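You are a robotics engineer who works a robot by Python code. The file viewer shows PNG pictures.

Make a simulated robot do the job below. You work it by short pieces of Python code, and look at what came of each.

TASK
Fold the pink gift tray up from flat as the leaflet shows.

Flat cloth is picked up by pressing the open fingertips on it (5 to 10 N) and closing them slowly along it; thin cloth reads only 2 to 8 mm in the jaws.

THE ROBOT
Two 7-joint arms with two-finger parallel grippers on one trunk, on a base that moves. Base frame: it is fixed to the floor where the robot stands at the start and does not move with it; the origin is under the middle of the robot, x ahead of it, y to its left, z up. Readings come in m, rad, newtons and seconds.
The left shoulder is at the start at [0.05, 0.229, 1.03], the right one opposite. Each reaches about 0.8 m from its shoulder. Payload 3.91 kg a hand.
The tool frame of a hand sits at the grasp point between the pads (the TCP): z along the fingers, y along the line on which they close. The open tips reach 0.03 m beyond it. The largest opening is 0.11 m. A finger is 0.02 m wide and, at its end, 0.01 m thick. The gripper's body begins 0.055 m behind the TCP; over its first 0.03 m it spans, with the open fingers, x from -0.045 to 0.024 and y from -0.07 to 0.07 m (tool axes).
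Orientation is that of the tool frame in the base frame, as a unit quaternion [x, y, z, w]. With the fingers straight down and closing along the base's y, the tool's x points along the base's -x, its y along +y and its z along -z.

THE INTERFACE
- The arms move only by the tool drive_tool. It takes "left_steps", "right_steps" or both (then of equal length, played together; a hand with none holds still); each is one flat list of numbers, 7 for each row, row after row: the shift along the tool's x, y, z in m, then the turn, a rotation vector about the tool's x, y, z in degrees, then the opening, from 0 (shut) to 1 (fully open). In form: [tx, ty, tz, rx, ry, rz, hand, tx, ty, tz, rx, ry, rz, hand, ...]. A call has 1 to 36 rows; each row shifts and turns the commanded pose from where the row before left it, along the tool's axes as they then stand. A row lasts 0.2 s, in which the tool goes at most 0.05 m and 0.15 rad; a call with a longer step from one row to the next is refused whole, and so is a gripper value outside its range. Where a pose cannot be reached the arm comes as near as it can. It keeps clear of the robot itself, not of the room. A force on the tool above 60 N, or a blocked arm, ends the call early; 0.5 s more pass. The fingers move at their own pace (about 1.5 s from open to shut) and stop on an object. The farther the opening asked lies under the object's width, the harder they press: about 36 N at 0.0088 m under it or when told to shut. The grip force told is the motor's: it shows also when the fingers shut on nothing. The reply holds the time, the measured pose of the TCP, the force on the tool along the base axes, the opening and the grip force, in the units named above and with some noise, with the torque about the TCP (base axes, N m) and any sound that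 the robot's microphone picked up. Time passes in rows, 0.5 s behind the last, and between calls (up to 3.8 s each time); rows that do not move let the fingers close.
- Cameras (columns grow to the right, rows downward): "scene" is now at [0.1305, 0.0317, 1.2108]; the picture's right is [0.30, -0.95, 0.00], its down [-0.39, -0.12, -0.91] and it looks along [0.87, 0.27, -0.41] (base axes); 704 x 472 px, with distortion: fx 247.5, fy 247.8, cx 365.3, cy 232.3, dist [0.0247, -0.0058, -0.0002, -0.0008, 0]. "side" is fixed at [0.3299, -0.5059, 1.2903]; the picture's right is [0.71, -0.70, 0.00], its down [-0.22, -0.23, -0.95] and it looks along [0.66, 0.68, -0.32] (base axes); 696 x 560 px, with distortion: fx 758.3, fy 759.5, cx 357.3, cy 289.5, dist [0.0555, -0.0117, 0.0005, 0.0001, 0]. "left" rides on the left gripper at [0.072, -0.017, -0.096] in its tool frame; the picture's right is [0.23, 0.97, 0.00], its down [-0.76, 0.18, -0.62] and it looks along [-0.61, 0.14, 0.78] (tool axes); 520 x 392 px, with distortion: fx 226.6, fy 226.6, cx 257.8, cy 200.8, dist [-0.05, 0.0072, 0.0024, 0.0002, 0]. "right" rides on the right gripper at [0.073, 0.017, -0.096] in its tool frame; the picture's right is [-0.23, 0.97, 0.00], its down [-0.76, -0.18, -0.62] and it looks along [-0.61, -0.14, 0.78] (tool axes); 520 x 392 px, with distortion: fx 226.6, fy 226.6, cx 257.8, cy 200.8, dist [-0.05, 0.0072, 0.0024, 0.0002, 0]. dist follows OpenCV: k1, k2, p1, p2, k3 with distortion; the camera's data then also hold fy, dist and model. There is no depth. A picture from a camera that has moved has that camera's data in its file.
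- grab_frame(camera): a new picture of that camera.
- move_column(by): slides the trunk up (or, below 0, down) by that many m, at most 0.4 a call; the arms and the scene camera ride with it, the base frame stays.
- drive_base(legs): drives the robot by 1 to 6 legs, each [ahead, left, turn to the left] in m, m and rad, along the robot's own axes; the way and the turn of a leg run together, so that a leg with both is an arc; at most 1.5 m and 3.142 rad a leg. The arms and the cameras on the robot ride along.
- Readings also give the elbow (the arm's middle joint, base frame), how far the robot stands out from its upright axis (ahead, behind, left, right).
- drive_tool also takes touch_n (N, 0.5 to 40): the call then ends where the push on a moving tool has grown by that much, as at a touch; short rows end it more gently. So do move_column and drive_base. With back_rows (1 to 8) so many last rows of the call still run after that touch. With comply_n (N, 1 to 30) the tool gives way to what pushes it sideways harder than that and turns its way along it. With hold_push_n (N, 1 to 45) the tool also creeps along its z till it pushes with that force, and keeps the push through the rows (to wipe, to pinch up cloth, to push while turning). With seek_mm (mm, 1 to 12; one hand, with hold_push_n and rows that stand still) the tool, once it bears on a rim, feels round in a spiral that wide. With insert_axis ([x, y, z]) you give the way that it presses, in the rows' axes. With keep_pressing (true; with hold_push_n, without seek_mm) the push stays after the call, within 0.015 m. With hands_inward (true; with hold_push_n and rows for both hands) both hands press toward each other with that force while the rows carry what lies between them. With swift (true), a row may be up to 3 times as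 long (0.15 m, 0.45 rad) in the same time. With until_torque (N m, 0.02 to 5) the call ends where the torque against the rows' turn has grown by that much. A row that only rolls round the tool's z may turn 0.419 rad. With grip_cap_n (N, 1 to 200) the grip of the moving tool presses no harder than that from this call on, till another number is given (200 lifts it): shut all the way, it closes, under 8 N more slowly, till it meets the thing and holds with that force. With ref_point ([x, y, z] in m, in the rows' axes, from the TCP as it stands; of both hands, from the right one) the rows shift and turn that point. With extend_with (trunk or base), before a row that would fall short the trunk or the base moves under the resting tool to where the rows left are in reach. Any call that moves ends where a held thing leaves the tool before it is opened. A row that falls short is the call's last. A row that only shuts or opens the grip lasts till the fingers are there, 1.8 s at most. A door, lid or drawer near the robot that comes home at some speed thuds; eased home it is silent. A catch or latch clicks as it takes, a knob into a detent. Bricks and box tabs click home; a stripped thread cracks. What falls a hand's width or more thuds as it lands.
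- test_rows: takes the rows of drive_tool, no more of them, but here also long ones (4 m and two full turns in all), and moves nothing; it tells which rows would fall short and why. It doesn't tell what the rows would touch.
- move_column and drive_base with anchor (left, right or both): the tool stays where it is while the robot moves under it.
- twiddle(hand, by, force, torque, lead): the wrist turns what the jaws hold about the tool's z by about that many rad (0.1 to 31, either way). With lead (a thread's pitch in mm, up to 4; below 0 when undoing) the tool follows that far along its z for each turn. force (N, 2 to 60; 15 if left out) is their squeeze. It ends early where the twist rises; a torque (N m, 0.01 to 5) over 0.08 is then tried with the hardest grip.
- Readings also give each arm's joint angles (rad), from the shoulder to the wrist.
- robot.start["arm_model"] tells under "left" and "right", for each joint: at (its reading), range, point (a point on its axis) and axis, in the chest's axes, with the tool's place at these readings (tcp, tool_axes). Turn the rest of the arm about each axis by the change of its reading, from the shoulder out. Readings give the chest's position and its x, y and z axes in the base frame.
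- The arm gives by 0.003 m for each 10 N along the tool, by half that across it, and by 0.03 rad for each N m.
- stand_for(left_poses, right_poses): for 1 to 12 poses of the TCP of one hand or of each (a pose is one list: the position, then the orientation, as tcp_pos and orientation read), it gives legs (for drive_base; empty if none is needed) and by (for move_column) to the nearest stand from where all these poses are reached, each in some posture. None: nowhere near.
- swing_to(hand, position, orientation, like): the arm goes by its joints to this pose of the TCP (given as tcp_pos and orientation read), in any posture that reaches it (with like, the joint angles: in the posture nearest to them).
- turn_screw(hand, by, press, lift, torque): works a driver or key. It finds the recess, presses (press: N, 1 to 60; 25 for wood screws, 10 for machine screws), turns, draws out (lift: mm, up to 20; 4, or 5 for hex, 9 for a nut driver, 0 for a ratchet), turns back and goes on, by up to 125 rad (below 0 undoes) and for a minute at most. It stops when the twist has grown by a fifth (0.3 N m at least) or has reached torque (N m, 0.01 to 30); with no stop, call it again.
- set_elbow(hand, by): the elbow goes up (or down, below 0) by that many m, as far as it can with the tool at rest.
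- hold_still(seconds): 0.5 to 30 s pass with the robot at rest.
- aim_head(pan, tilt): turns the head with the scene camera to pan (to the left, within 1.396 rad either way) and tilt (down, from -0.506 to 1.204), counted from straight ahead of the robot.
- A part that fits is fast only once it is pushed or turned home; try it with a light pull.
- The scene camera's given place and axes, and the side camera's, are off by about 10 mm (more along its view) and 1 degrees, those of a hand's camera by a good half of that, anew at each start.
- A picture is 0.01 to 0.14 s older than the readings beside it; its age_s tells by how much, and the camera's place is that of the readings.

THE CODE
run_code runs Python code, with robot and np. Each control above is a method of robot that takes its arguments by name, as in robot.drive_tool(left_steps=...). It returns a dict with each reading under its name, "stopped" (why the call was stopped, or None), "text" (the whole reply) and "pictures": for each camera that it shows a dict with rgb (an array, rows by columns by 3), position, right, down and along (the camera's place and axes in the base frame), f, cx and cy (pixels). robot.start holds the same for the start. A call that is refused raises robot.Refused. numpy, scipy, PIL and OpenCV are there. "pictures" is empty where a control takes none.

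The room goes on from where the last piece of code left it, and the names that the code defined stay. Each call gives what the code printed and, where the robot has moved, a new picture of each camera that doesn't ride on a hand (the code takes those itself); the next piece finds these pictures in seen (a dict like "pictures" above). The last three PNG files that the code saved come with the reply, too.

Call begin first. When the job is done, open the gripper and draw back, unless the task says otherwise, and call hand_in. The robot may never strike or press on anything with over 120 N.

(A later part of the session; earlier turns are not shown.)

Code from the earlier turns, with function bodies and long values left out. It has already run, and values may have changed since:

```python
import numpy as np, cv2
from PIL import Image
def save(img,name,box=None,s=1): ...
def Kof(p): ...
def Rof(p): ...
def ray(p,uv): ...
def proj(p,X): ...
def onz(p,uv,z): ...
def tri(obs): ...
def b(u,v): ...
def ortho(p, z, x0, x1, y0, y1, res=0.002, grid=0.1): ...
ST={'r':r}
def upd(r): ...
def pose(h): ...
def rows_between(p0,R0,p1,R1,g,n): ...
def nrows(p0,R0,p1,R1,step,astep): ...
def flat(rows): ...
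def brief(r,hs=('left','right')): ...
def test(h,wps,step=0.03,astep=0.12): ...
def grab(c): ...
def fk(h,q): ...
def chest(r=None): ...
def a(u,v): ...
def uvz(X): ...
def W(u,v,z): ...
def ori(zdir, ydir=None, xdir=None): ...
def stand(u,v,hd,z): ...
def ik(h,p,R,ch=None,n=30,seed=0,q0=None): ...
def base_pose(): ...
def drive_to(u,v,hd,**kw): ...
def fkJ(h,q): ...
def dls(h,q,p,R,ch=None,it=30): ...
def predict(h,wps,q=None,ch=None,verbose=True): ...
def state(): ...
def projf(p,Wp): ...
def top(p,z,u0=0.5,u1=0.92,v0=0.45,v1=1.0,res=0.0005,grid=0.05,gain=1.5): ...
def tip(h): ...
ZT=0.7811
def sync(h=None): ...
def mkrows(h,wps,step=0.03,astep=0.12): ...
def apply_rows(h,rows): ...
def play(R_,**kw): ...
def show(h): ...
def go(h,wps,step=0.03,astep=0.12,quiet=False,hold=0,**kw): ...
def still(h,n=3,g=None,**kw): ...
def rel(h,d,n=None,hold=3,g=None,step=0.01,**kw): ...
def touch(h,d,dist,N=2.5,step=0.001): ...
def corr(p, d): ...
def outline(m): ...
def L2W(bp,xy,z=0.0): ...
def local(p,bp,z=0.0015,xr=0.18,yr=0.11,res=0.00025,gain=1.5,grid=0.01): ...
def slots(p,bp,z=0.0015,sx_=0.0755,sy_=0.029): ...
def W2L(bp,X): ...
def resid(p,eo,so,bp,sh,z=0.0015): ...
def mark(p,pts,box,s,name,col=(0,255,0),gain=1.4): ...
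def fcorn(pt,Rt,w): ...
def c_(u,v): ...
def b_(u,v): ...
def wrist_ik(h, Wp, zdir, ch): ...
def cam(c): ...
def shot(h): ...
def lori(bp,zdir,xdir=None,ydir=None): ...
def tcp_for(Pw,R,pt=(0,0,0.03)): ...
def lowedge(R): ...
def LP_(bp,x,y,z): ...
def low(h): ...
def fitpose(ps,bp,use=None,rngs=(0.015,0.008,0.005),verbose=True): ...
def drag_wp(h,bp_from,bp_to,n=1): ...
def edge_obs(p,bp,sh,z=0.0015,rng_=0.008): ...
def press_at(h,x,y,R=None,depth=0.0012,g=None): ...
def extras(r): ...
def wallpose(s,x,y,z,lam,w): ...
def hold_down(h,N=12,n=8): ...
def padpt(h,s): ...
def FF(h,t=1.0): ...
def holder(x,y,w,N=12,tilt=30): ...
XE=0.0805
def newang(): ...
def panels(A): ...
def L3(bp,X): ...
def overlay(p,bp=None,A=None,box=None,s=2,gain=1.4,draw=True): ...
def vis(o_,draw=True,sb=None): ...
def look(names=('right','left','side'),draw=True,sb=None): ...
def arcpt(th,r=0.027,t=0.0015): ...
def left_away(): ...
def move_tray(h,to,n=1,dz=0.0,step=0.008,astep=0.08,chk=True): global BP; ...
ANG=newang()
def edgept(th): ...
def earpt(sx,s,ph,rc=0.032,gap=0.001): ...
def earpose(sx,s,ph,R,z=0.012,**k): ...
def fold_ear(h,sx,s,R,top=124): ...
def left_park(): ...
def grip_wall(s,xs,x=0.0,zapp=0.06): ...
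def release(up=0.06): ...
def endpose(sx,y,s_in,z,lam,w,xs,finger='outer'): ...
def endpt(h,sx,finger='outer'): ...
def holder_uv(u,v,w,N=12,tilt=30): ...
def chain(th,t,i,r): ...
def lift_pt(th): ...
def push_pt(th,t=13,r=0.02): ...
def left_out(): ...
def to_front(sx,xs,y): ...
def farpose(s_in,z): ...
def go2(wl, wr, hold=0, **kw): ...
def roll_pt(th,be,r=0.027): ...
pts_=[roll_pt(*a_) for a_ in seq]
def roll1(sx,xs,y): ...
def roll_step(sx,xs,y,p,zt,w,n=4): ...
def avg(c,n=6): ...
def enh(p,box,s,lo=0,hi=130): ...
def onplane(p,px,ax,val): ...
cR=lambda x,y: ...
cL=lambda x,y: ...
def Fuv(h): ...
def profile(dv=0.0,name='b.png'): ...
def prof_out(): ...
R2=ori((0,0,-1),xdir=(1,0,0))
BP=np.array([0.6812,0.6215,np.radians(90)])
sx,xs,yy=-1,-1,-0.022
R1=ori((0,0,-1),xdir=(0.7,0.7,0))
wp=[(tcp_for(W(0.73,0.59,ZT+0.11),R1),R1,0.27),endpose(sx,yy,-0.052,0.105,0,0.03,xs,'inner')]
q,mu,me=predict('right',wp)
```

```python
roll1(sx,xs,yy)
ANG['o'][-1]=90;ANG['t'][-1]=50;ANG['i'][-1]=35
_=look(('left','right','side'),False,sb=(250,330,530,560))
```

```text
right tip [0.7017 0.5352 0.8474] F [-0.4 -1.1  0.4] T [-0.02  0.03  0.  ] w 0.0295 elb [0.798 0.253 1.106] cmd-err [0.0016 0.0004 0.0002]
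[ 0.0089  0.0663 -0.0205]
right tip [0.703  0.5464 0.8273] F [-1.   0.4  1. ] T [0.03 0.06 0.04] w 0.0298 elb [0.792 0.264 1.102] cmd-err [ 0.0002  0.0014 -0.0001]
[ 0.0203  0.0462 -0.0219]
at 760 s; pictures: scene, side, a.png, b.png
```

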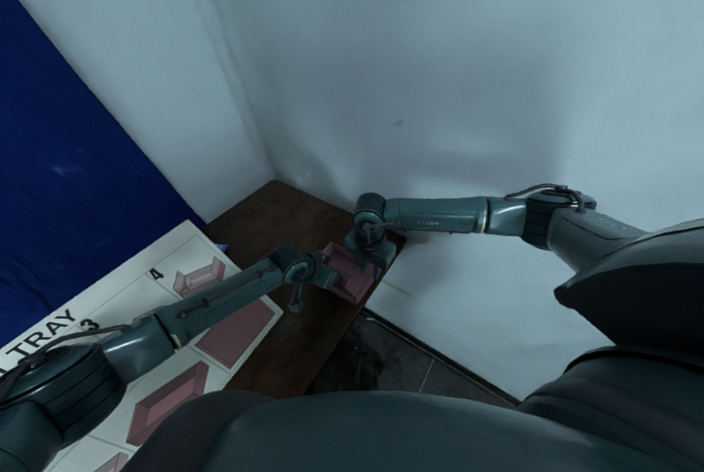

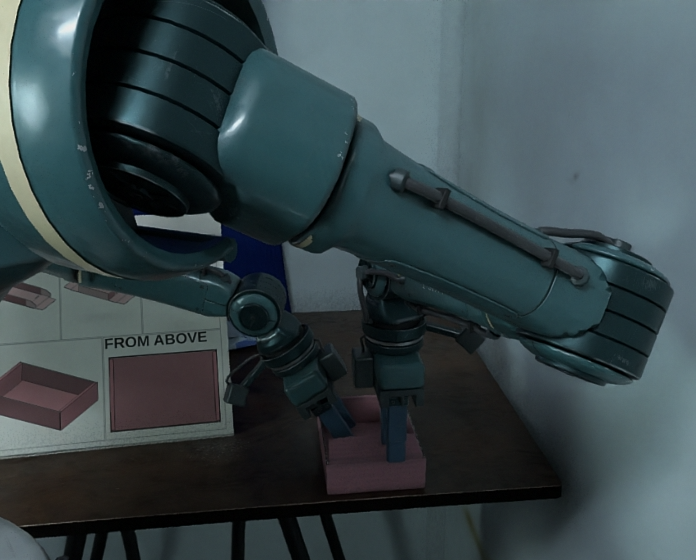

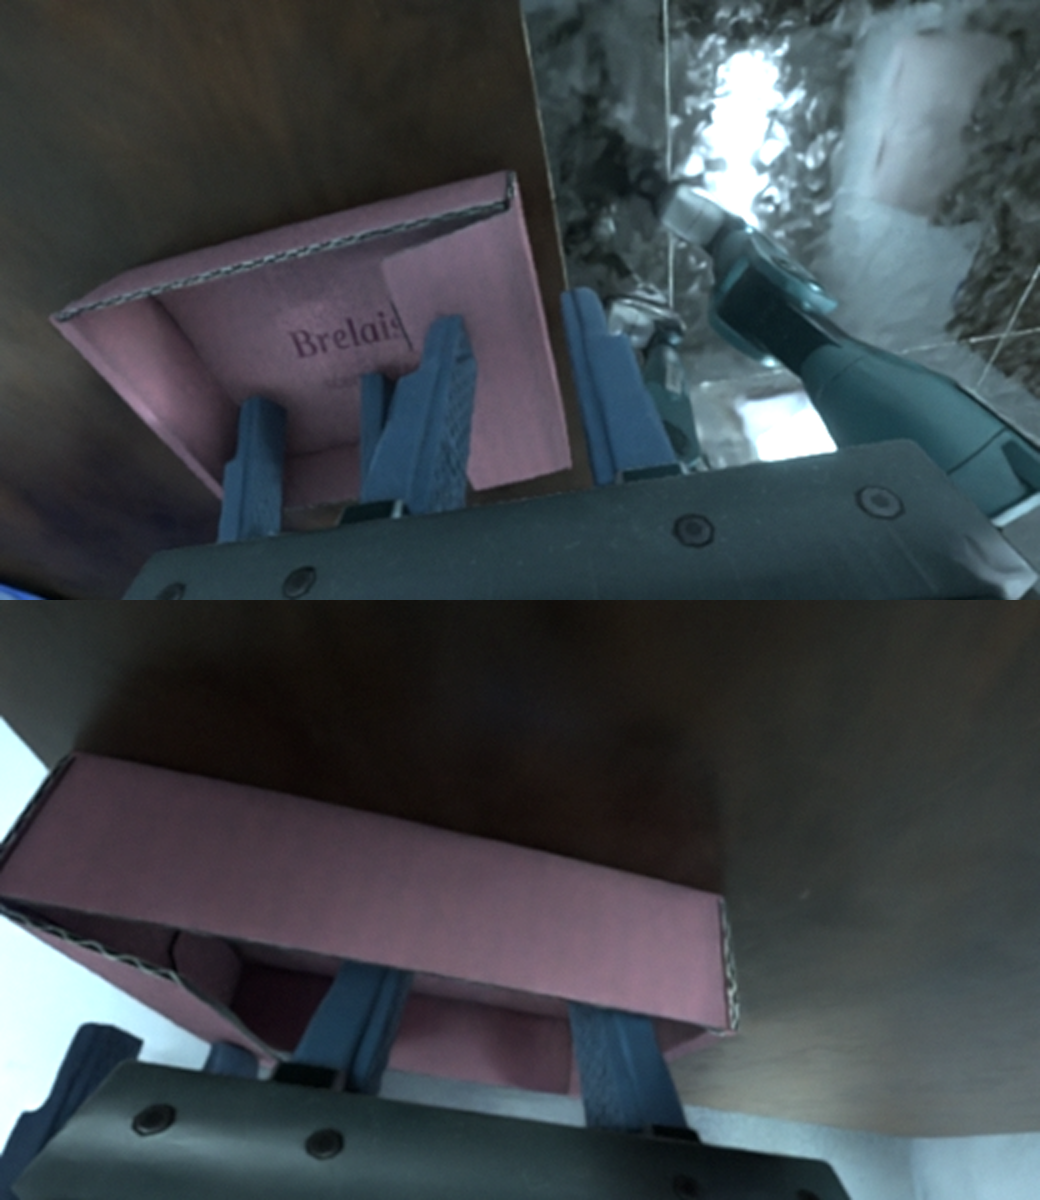

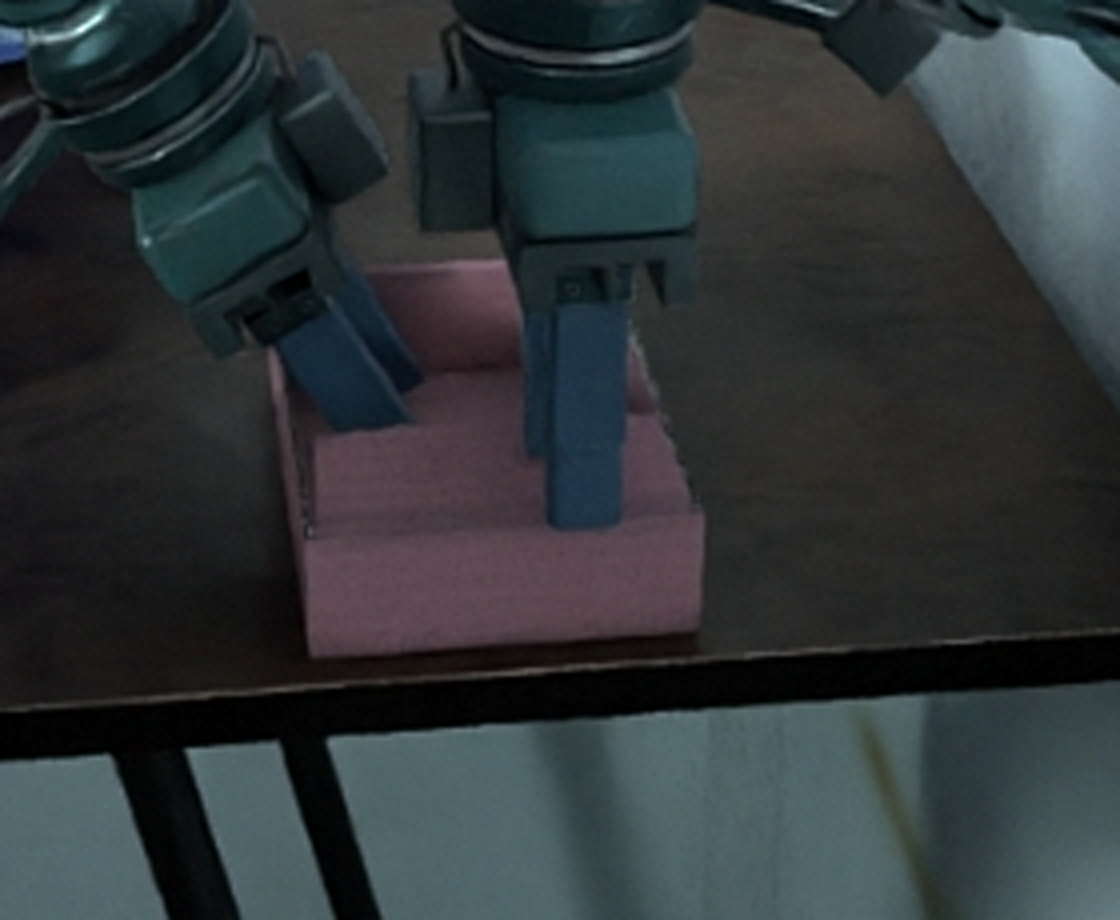

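```python
for p_,z_,w_ in [(0.0235,0.038,0.030),(0.0235,0.032,0.030),(0.023,0.027,0.026)]:
    roll_step(sx,xs,yy,p_,z_,w_)
_=look(('left','right'),False)
```

```text
right tip [0.7023 0.5469 0.8173] F [-0.5  2.1  1.2] T [ 0.04 -0.01 -0.03] w 0.0293 elb [0.791 0.266 1.096] cmd-err [0.0009 0.0028 0.0018]
   inner [ 0.0205  0.0363 -0.0211] outer -0.0088 gf 0.3
right tip [0.7029 0.5491 0.8121] F [ 0.8 -0.1  1.6] T [ 0.04  0.02 -0.01] w 0.0293 elb [0.787 0.267 1.094] cmd-err [0.0004 0.0005 0.001 ]
   inner [ 0.0228  0.031  -0.0217] outer -0.0065 gf 0.5
right tip [0.7023 0.5498 0.8089] F [ 0.5 -0.1  1.7] T [ 0.04 -0.02 -0.04] w 0.0253 elb [0.787 0.267 1.09 ] cmd-err [ 0.001   0.0013 -0.0008]
   inner [ 0.0215  0.0279 -0.0211] outer -0.0038 gf 0.1
at 766 s; pictures: scene, side, a.png
```

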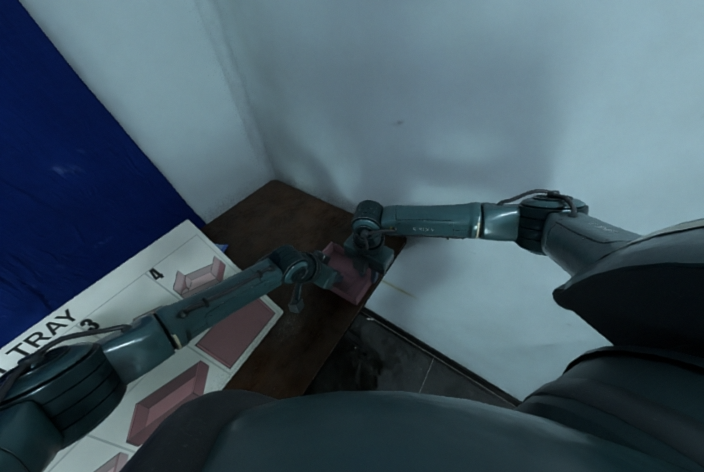

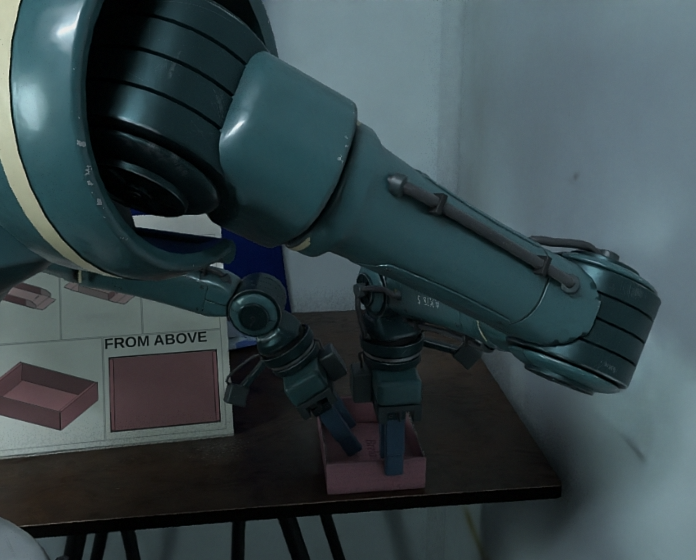

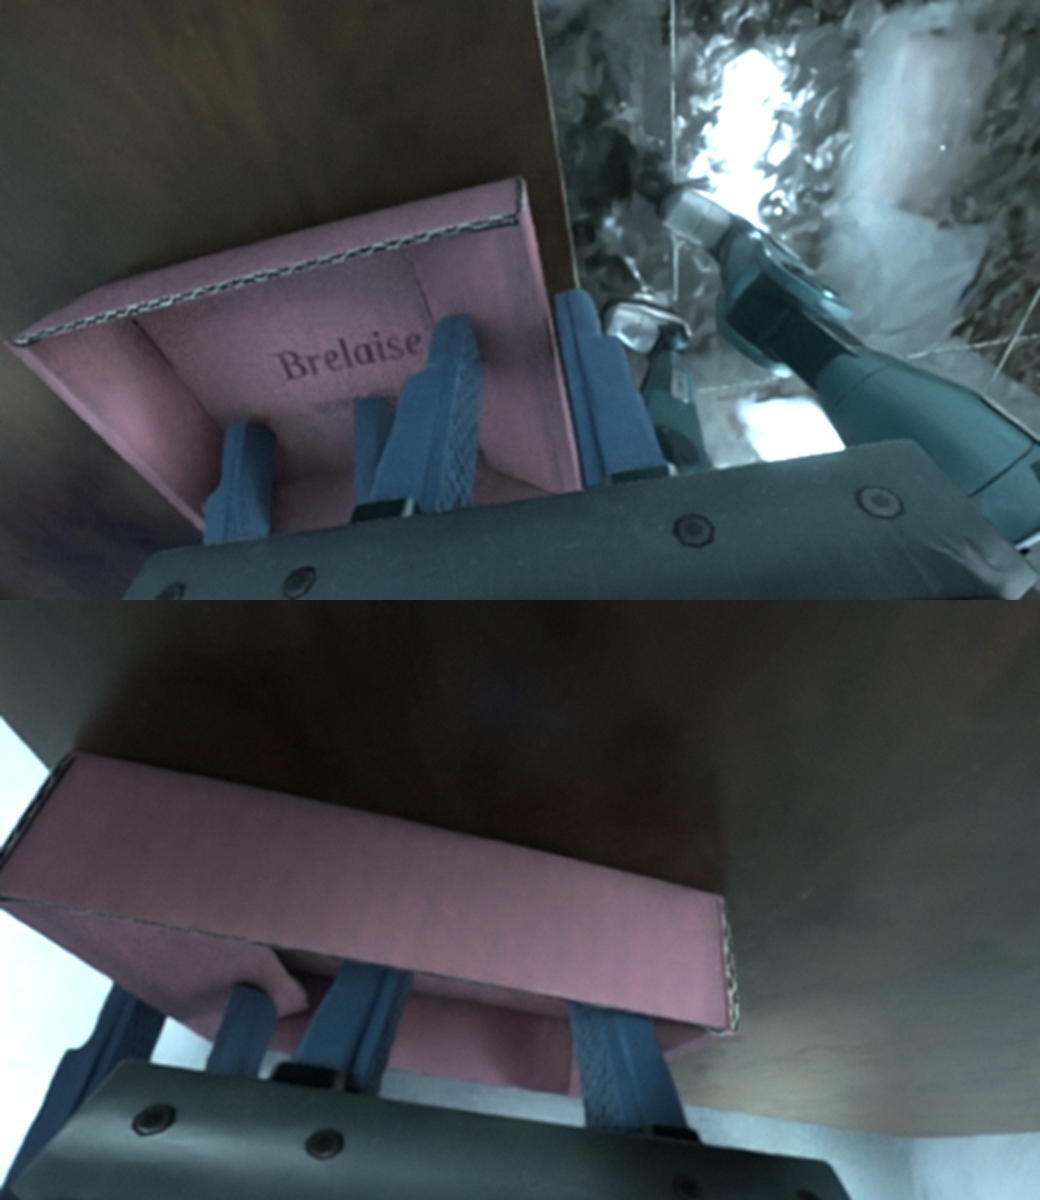

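```python
still('right',1,grip_cap_n=22)
for p_,z_,w_ in [(0.0225,0.0205,0.0245),(0.0205,0.0140,0.0215),(0.0175,0.0080,0.0183)]:
    roll_step(sx,xs,yy,p_,z_,w_,n=5)
pr=avg('right',3);pl=avg('left',3)
Image.fromarray(enh(pr,(190,80,300,200),9)).save('a.png')
Image.fromarray(enh(pl,(0,100,220,260),5,0,110)).save('b.png')
```

```text
right tip [0.7022 0.5511 0.8029] F [1.4 0.1 2.8] T [ 0.06 -0.04  0.02] w 0.0248 elb [0.785 0.268 1.088] cmd-err [ 0.001   0.0003 -0.0013]
   inner [ 0.0225  0.0219 -0.0211] outer -0.0023 gf 0.1
right tip [0.7016 0.5502 0.7951] F [1.6 1.7 2.3] T [ 0.04 -0.01 -0.02] w 0.0216 elb [0.783 0.271 1.087] cmd-err [ 0.0016  0.0008 -0.    ]
   inner [ 0.02    0.0141 -0.0204] outer -0.0016 gf 0.7
right tip [0.7017 0.5485 0.7913] F [-0.5  0.6  4.3] T [0.03 0.01 0.01] w 0.0182 elb [0.783 0.268 1.084] cmd-err [ 0.0015  0.0012 -0.0022]
   inner [ 0.0166  0.0103 -0.0205] outer -0.0016 gf 1.6
at 772 s; pictures: scene, side, a.png, b.png
```

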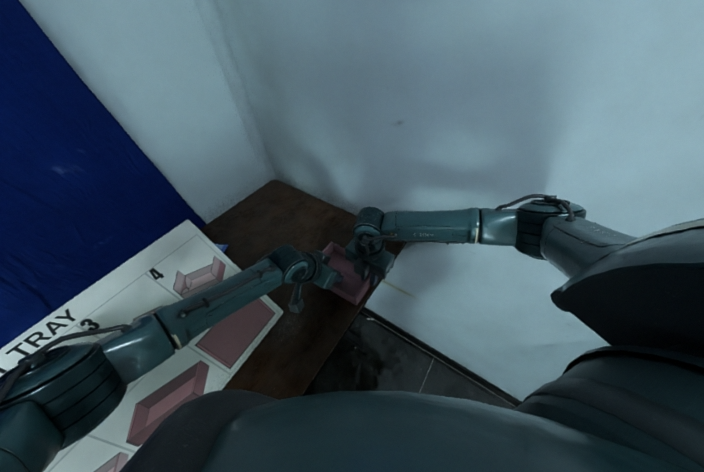

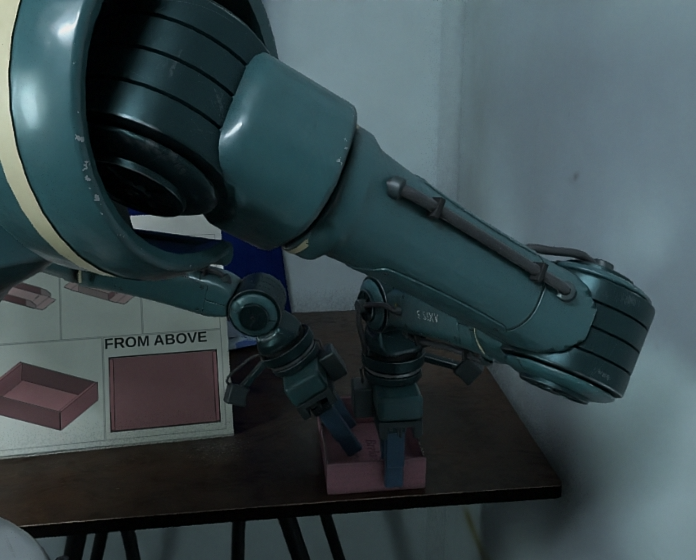

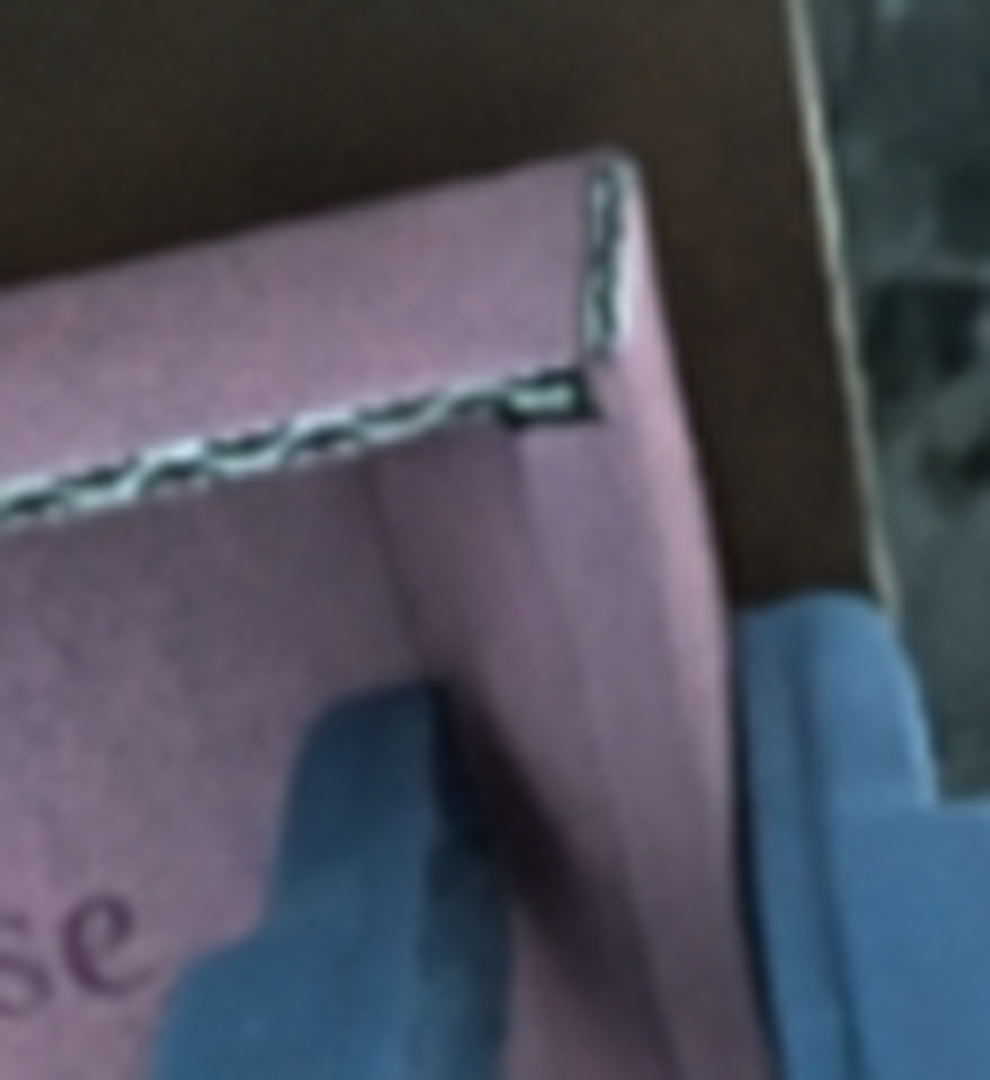

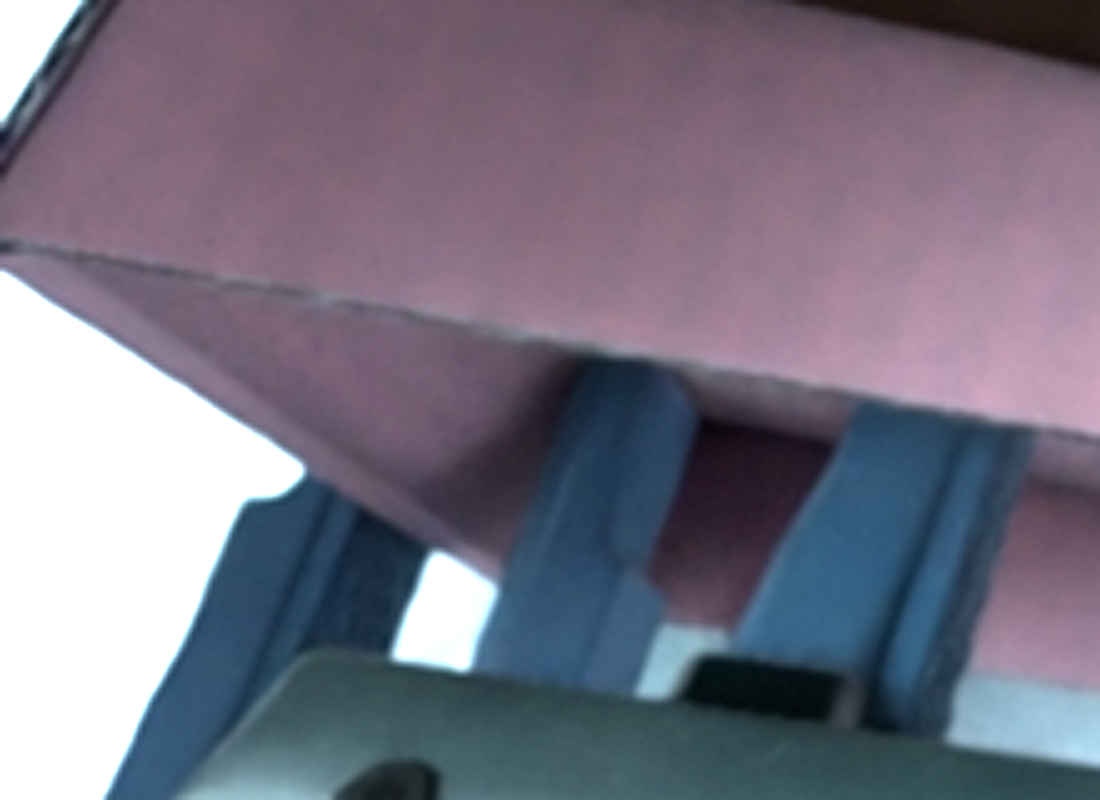

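```python
roll_step(sx,xs,yy,0.0195,0.0058,0.0200,n=4)
zc=0.0065
for p_,w_ in [(0.0145,0.0130),(0.0105,0.0090),(0.0070,0.0050)]:
    roll_step(sx,xs,yy,p_,zc,w_,n=5)
    if ST['r']['right_grasp_force']>19: break
pr=avg('right',3);pl=avg('left',3)
Image.fromarray(enh(pr,(190,80,300,200),9)).save('a.png')
Image.fromarray(enh(pl,(0,100,220,260),5,0,110)).save('b.png')
```

```text
right tip [0.7022 0.5498 0.7866] F [-0.1 -0.4  1.2] T [-0.02  0.02  0.01] w 0.0199 elb [0.781 0.271 1.085] cmd-err [0.0009 0.0008 0.0003]
   inner [ 0.0187  0.0055 -0.0211] outer -0.0012 gf 1.1
right tip [0.7021 0.5481 0.7878] F [ 0.7 -3.1  1.8] T [ 0.12  0.05 -0.01] w 0.0159 elb [0.781 0.268 1.083] cmd-err [ 0.0011  0.0012 -0.0002]
   inner [ 0.015   0.0068 -0.0209] outer -0.0009 gf 13.1
right tip [0.7026 0.5467 0.7887] F [-0.1  0.5  2.3] T [ 0.17  0.1  -0.03] w 0.0123 elb [0.781 0.267 1.085] cmd-err [ 0.0007  0.0006 -0.0011]
   inner [ 0.0119  0.0077 -0.0214] outer -0.0004 gf 11.1
right tip [0.7035 0.5449 0.7889] F [-0.4 -3.2  3.7] T [-0.03  0.12 -0.01] w 0.0073 elb [0.784 0.264 1.082] cmd-err [-0.0002  0.0006 -0.0013]
   inner [ 0.0075  0.0078 -0.0223] outer 0.0002 gf 8.5
at 780 s; pictures: scene, side, a.png, b.png
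```

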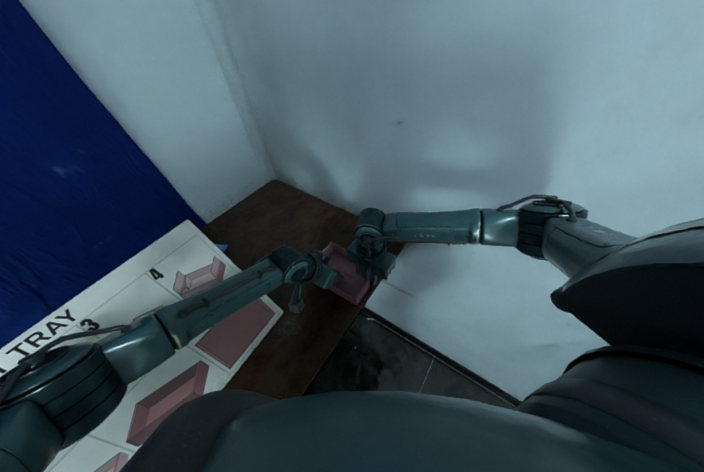

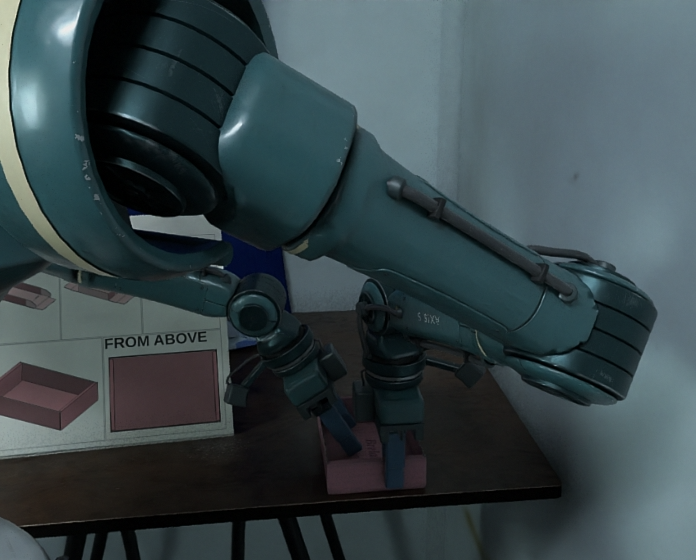

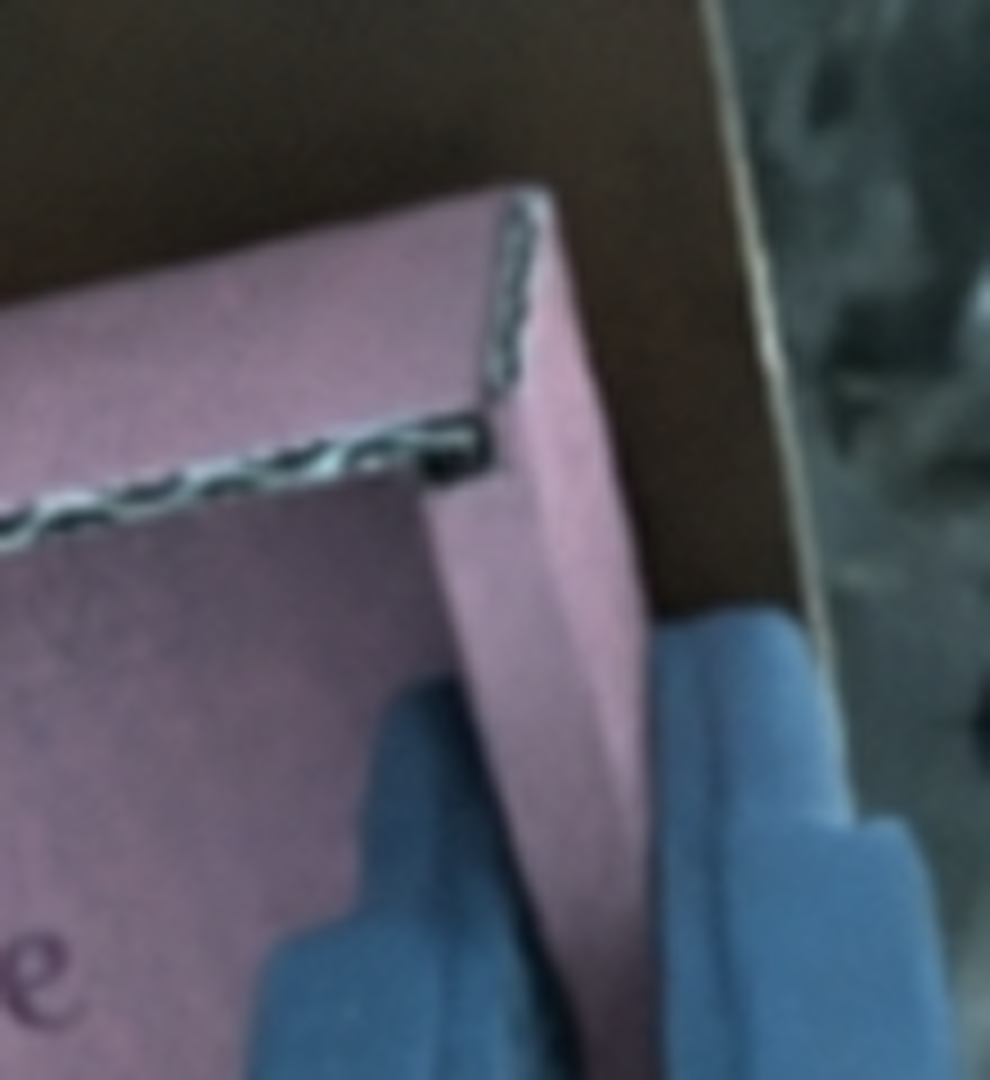

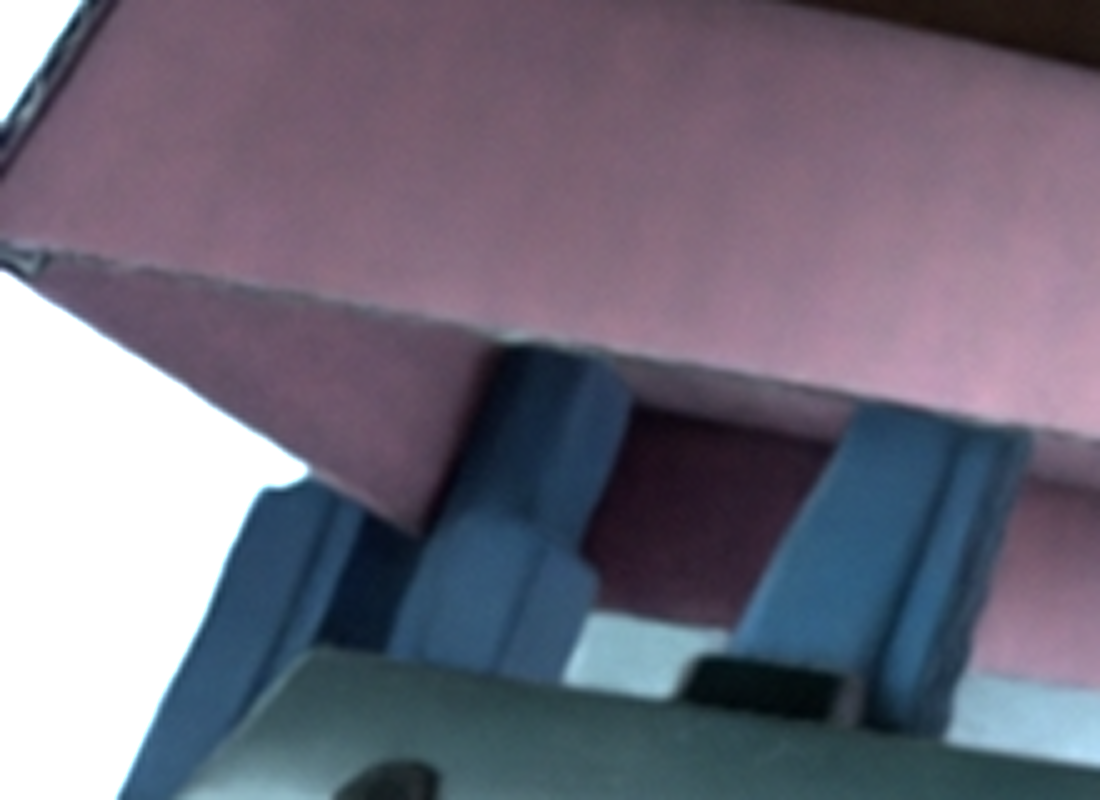

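```python
roll_step(sx,xs,yy,0.0036,0.007,0.0015,n=4)
roll_step(sx,xs,yy,0.0075,0.007,0.0100,n=4)
roll_step(sx,xs,yy,0.0110,0.008,0.0220,n=4)
go('right',[endpose(sx,yy-0.002,0.011,0.008,-10,0.030,xs,'inner')+(6,)],hold=4)
print(endpt('right',sx,'inner'))
pr=avg('right',3)
Image.fromarray(enh(pr,(190,80,300,200),9)).save('a.png')
```

```text
right tip [0.7022 0.5437 0.789 ] F [ 2.1 -1.8  1.2] T [-0.03  0.24  0.01] w 0.0059 elb [0.783 0.265 1.082] cmd-err [ 0.0011  0.0002 -0.0009]
   inner [ 0.0057  0.0079 -0.021 ] outer -0.0002 gf 20.7
right tip [0.7018 0.544  0.7888] F [ 0.8  3.  -0.2] T [ 0.11 -0.02  0.01] w 0.0099 elb [0.784 0.266 1.084] cmd-err [ 0.0015 -0.0003 -0.0007]
   inner [ 0.008   0.0077 -0.0207] outer -0.0019 gf 1.7
right tip [0.7008 0.5395 0.7896] F [ 0.5  0.6 -0.3] T [-0.   -0.01 -0.04] w 0.0223 elb [0.787 0.261 1.087] cmd-err [ 0.0024  0.0016 -0.0005]
   inner [ 0.0097  0.0085 -0.0197] outer -0.0126 gf 0.0
right tip [0.7052 0.5369 0.791 ] F [-0.4 -0.4  0.4] T [-0.03  0.03  0.04] w 0.0303 elb [0.777 0.295 1.086] cmd-err [-0.0001  0.0003  0.0007]
[ 0.0108  0.0072 -0.0241]
at 788 s; pictures: scene, side, a.png
```

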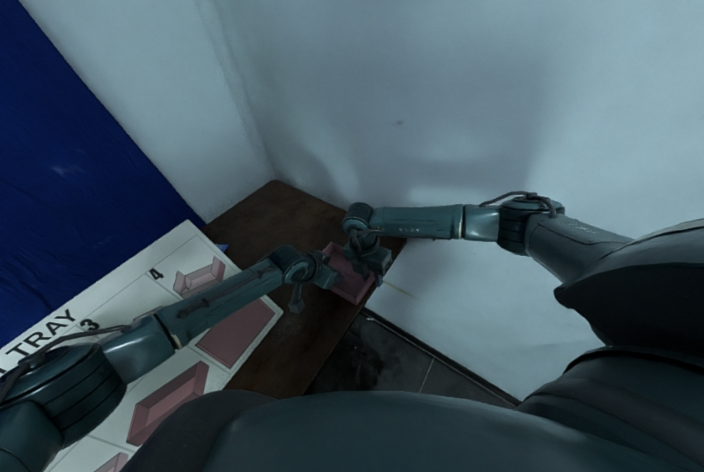

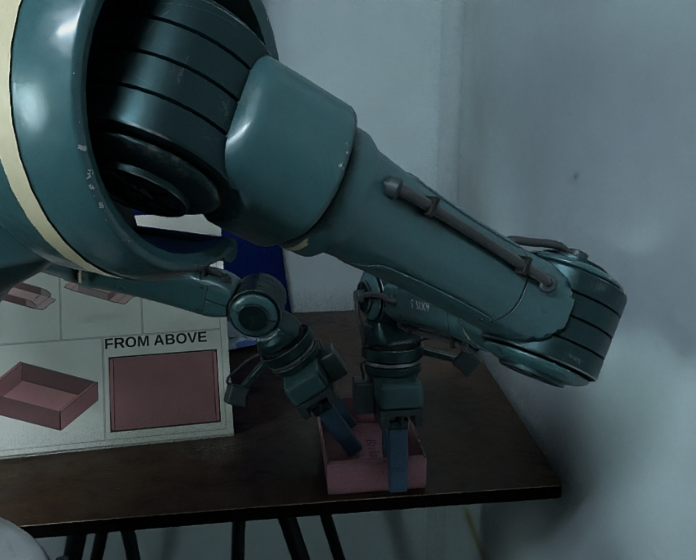

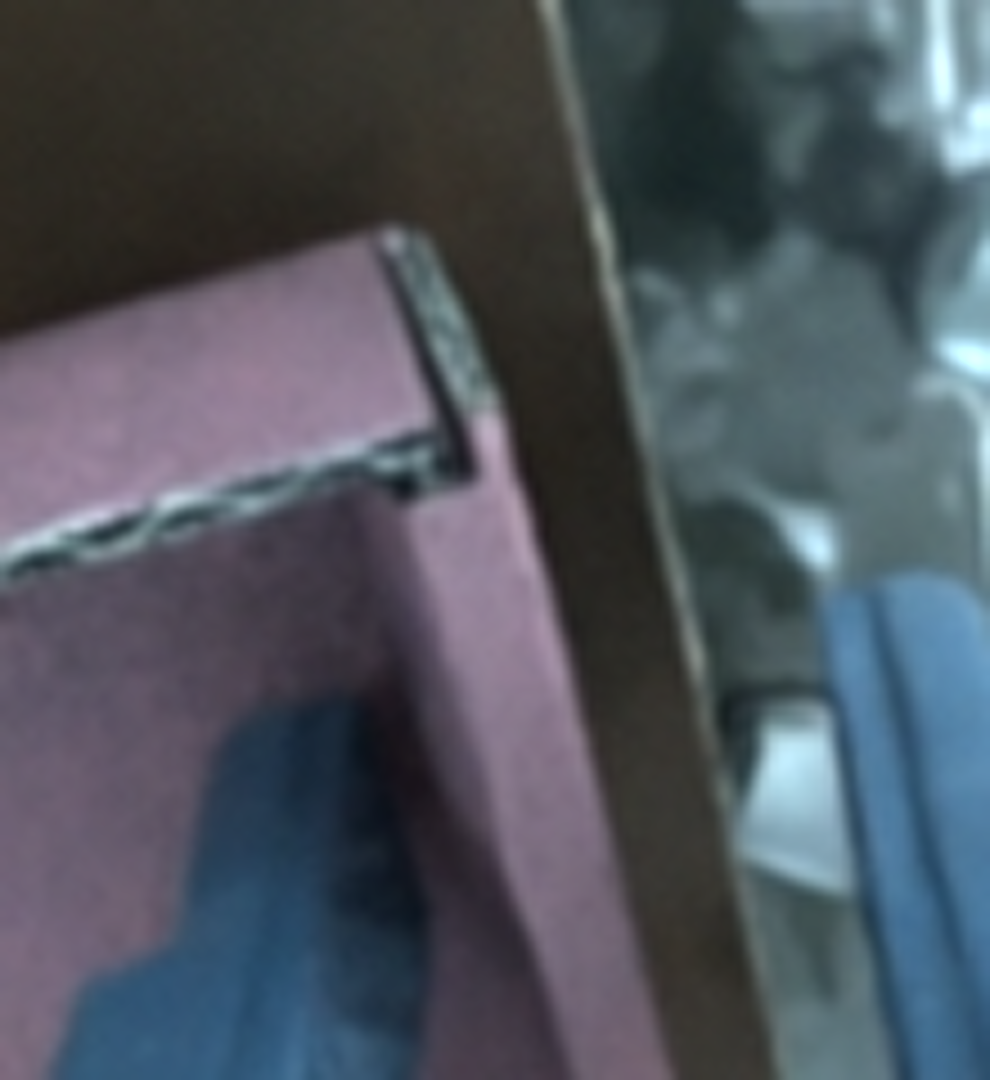

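```python
L0=Fuv('left')
for k in range(10):
    r=rel('right',(0,-0.003 if k<1 else -0.0015,0),n=2,hold=3,quiet=True)
    F=Fuv('right');L=Fuv('left');print(k,endpt('right',sx,'inner'),F.round(1),'w',ST['r']['right_grip_width'],'L',L.round(1))
    if F[1]>8.5 or extras(r) or abs(L[1]-L0[1])>3.2: break
pr=avg('right',3)
Image.fromarray(enh(pr,(190,80,300,200),9)).save('a.png')
```

```text
0 [ 0.0079  0.0079 -0.0223] [ 0.7  1.1 -0.4] w 0.0302 L [-3.3  0.8 16.2]
1 [ 0.0062  0.0077 -0.0211] [-0.6  3.  -0.4] w 0.0303 L [-2.6  0.7 15.8]
2 [ 0.0072  0.0078 -0.023 ] [-0.   3.4  0.2] w 0.0305 L [-2.9  0.8 16. ]
3 [ 0.0041  0.0071 -0.0221] [-0.5  4.  -0.2] w 0.0306 L [-2.6  0.6 15.8]
4 [ 0.0039  0.0077 -0.0217] [ 0.9  5.7 -0.9] w 0.031 L [-2.4 -0.2 15.9]
5 [ 0.0022  0.0083 -0.023 ] [-0.7  5.8 -2.5] w 0.031 L [-1.9 -1.4 15.5]
6 [ 0.0016  0.0084 -0.0225] [ 0.2  6.7 -2.8] w 0.0311 L [-1.5 -2.  15.9]
7 [ 0.0014  0.0085 -0.0224] [-1.4  8.  -3.2] w 0.0312 L [-1.1 -3.3 15.4]
at 797 s; pictures: scene, side, a.png
```

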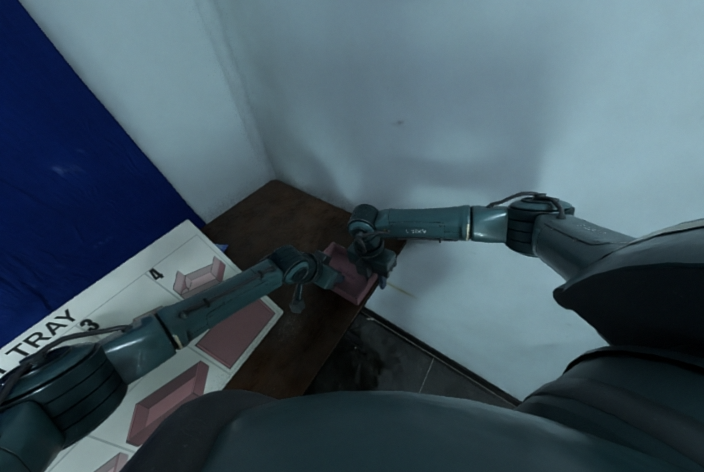

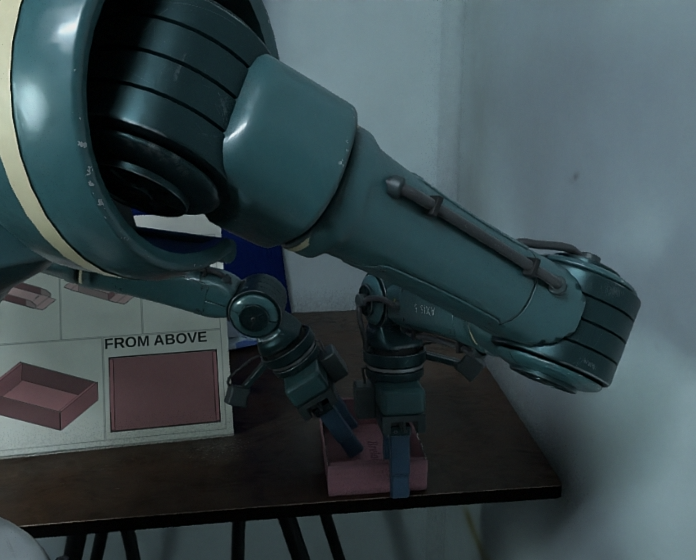

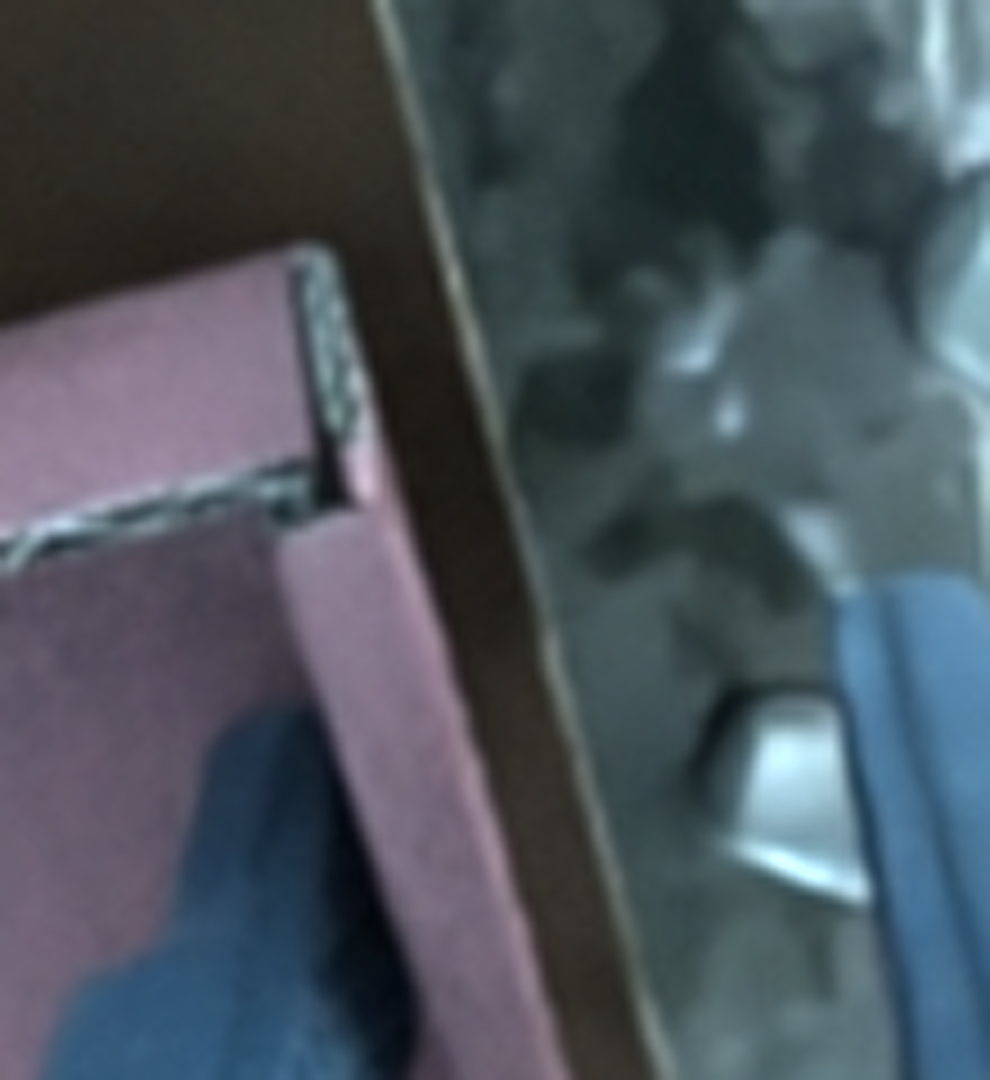

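```python
for k in range(3):
    r=rel('right',(0,0.0,-0.0013),n=2,hold=3,quiet=True)
    F=Fuv('right');e=endpt('right',sx,'inner');print(k,e,F.round(1))
    if extras(r) or e[1]<0.005 or F[2]>6: break
rel('right',(0,0.009,0),n=5,hold=2);rel('right',(0,0.004,0.003),n=2,hold=1)
rel('right',(0,0.003,0.06),hold=0,step=0.015)
R=ori((0,0,-1),xdir=(1,0,0))
go('right',[(tcp_for(W(0.745,0.545,ZT+0.10),R),R,0.3)],hold=1)
left_out()
BP=np.array([0.682,0.619,np.radians(90.3)])
ANG['t'][-1]=90;ANG['i'][-1]=90
R=lori(BP,(0,0,-1),xdir=(1,0,0))
wp=[(tcp_for(W(0.72,0.55,ZT+0.09),R),R,0.45),(tcp_for(LP_(BP,-(XE-0.005),0,0.055),R),R,0.45)]
q,mu,me=predict('right',wp);assert mu<0.83
go('right',wp,hold=3)
pr=avg('right',4)
save(overlay(pr,box=(100,30,420,270),s=3),'a.png')
Image.fromarray(enh(pr,(130,80,380,260),4,0,150)).save('b.png')
```

```text
0 [ 0.0015  0.0084 -0.0225] [-1.2  6.6  1.6]
1 [ 0.0014  0.0084 -0.0225] [0.2 6.8 1. ]
2 [ 0.0004  0.0078 -0.0221] [0.2 6.6 4.6]
right tip [0.7033 0.5325 0.7875] F [ 0.5 -0.1  0. ] T [-0.   -0.03  0.02] w 0.0302 elb [0.776 0.291 1.084] cmd-err [0.0018 0.0003 0.0003]
right tip [0.7041 0.5369 0.7917] F [0.1 0.5 0.3] T [ 0.03 -0.    0.  ] w 0.0302 elb [0.778 0.289 1.085] cmd-err [ 0.001  -0.0001 -0.0009]
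right tip [0.7036 0.5384 0.8519] F [-0.2  2.2 -0.4] T [ 0.01 -0.    0.  ] w 0.0302 elb [0.792 0.293 1.105] cmd-err [ 0.0015  0.0014 -0.0011]
right tip [0.7451 0.5428 0.8825] F [ 0.5  0.2 -0.3] T [-0.    0.04  0.02] w 0.033 elb [0.807 0.251 1.129] cmd-err [-0.0001  0.0023 -0.0014]
left tip [0.4792 0.586  0.992 ] F [-0.4 -0.4  0.1] T [ 0.   -0.02 -0.02] w 0.0492 elb [0.17  0.749 1.167] cmd-err [-0.0007 -0.0009 -0.0008]
right q [ 1.01  0.74 -1.47  1.77 -2.03  1.38  0.48] elbow [0.802 0.275 1.122] wrist [0.682 0.544 1.056] max u 0.812 err 0.0001
right tip [0.6821 0.5415 0.8383] F [-0.7  0.8 -0.2] T [-0.    0.04 -0.03] w 0.0491 elb [0.8   0.272 1.12 ] cmd-err [ 0.0001  0.0021 -0.0022]
at 814 s; pictures: scene, side, a.png, b.png
```

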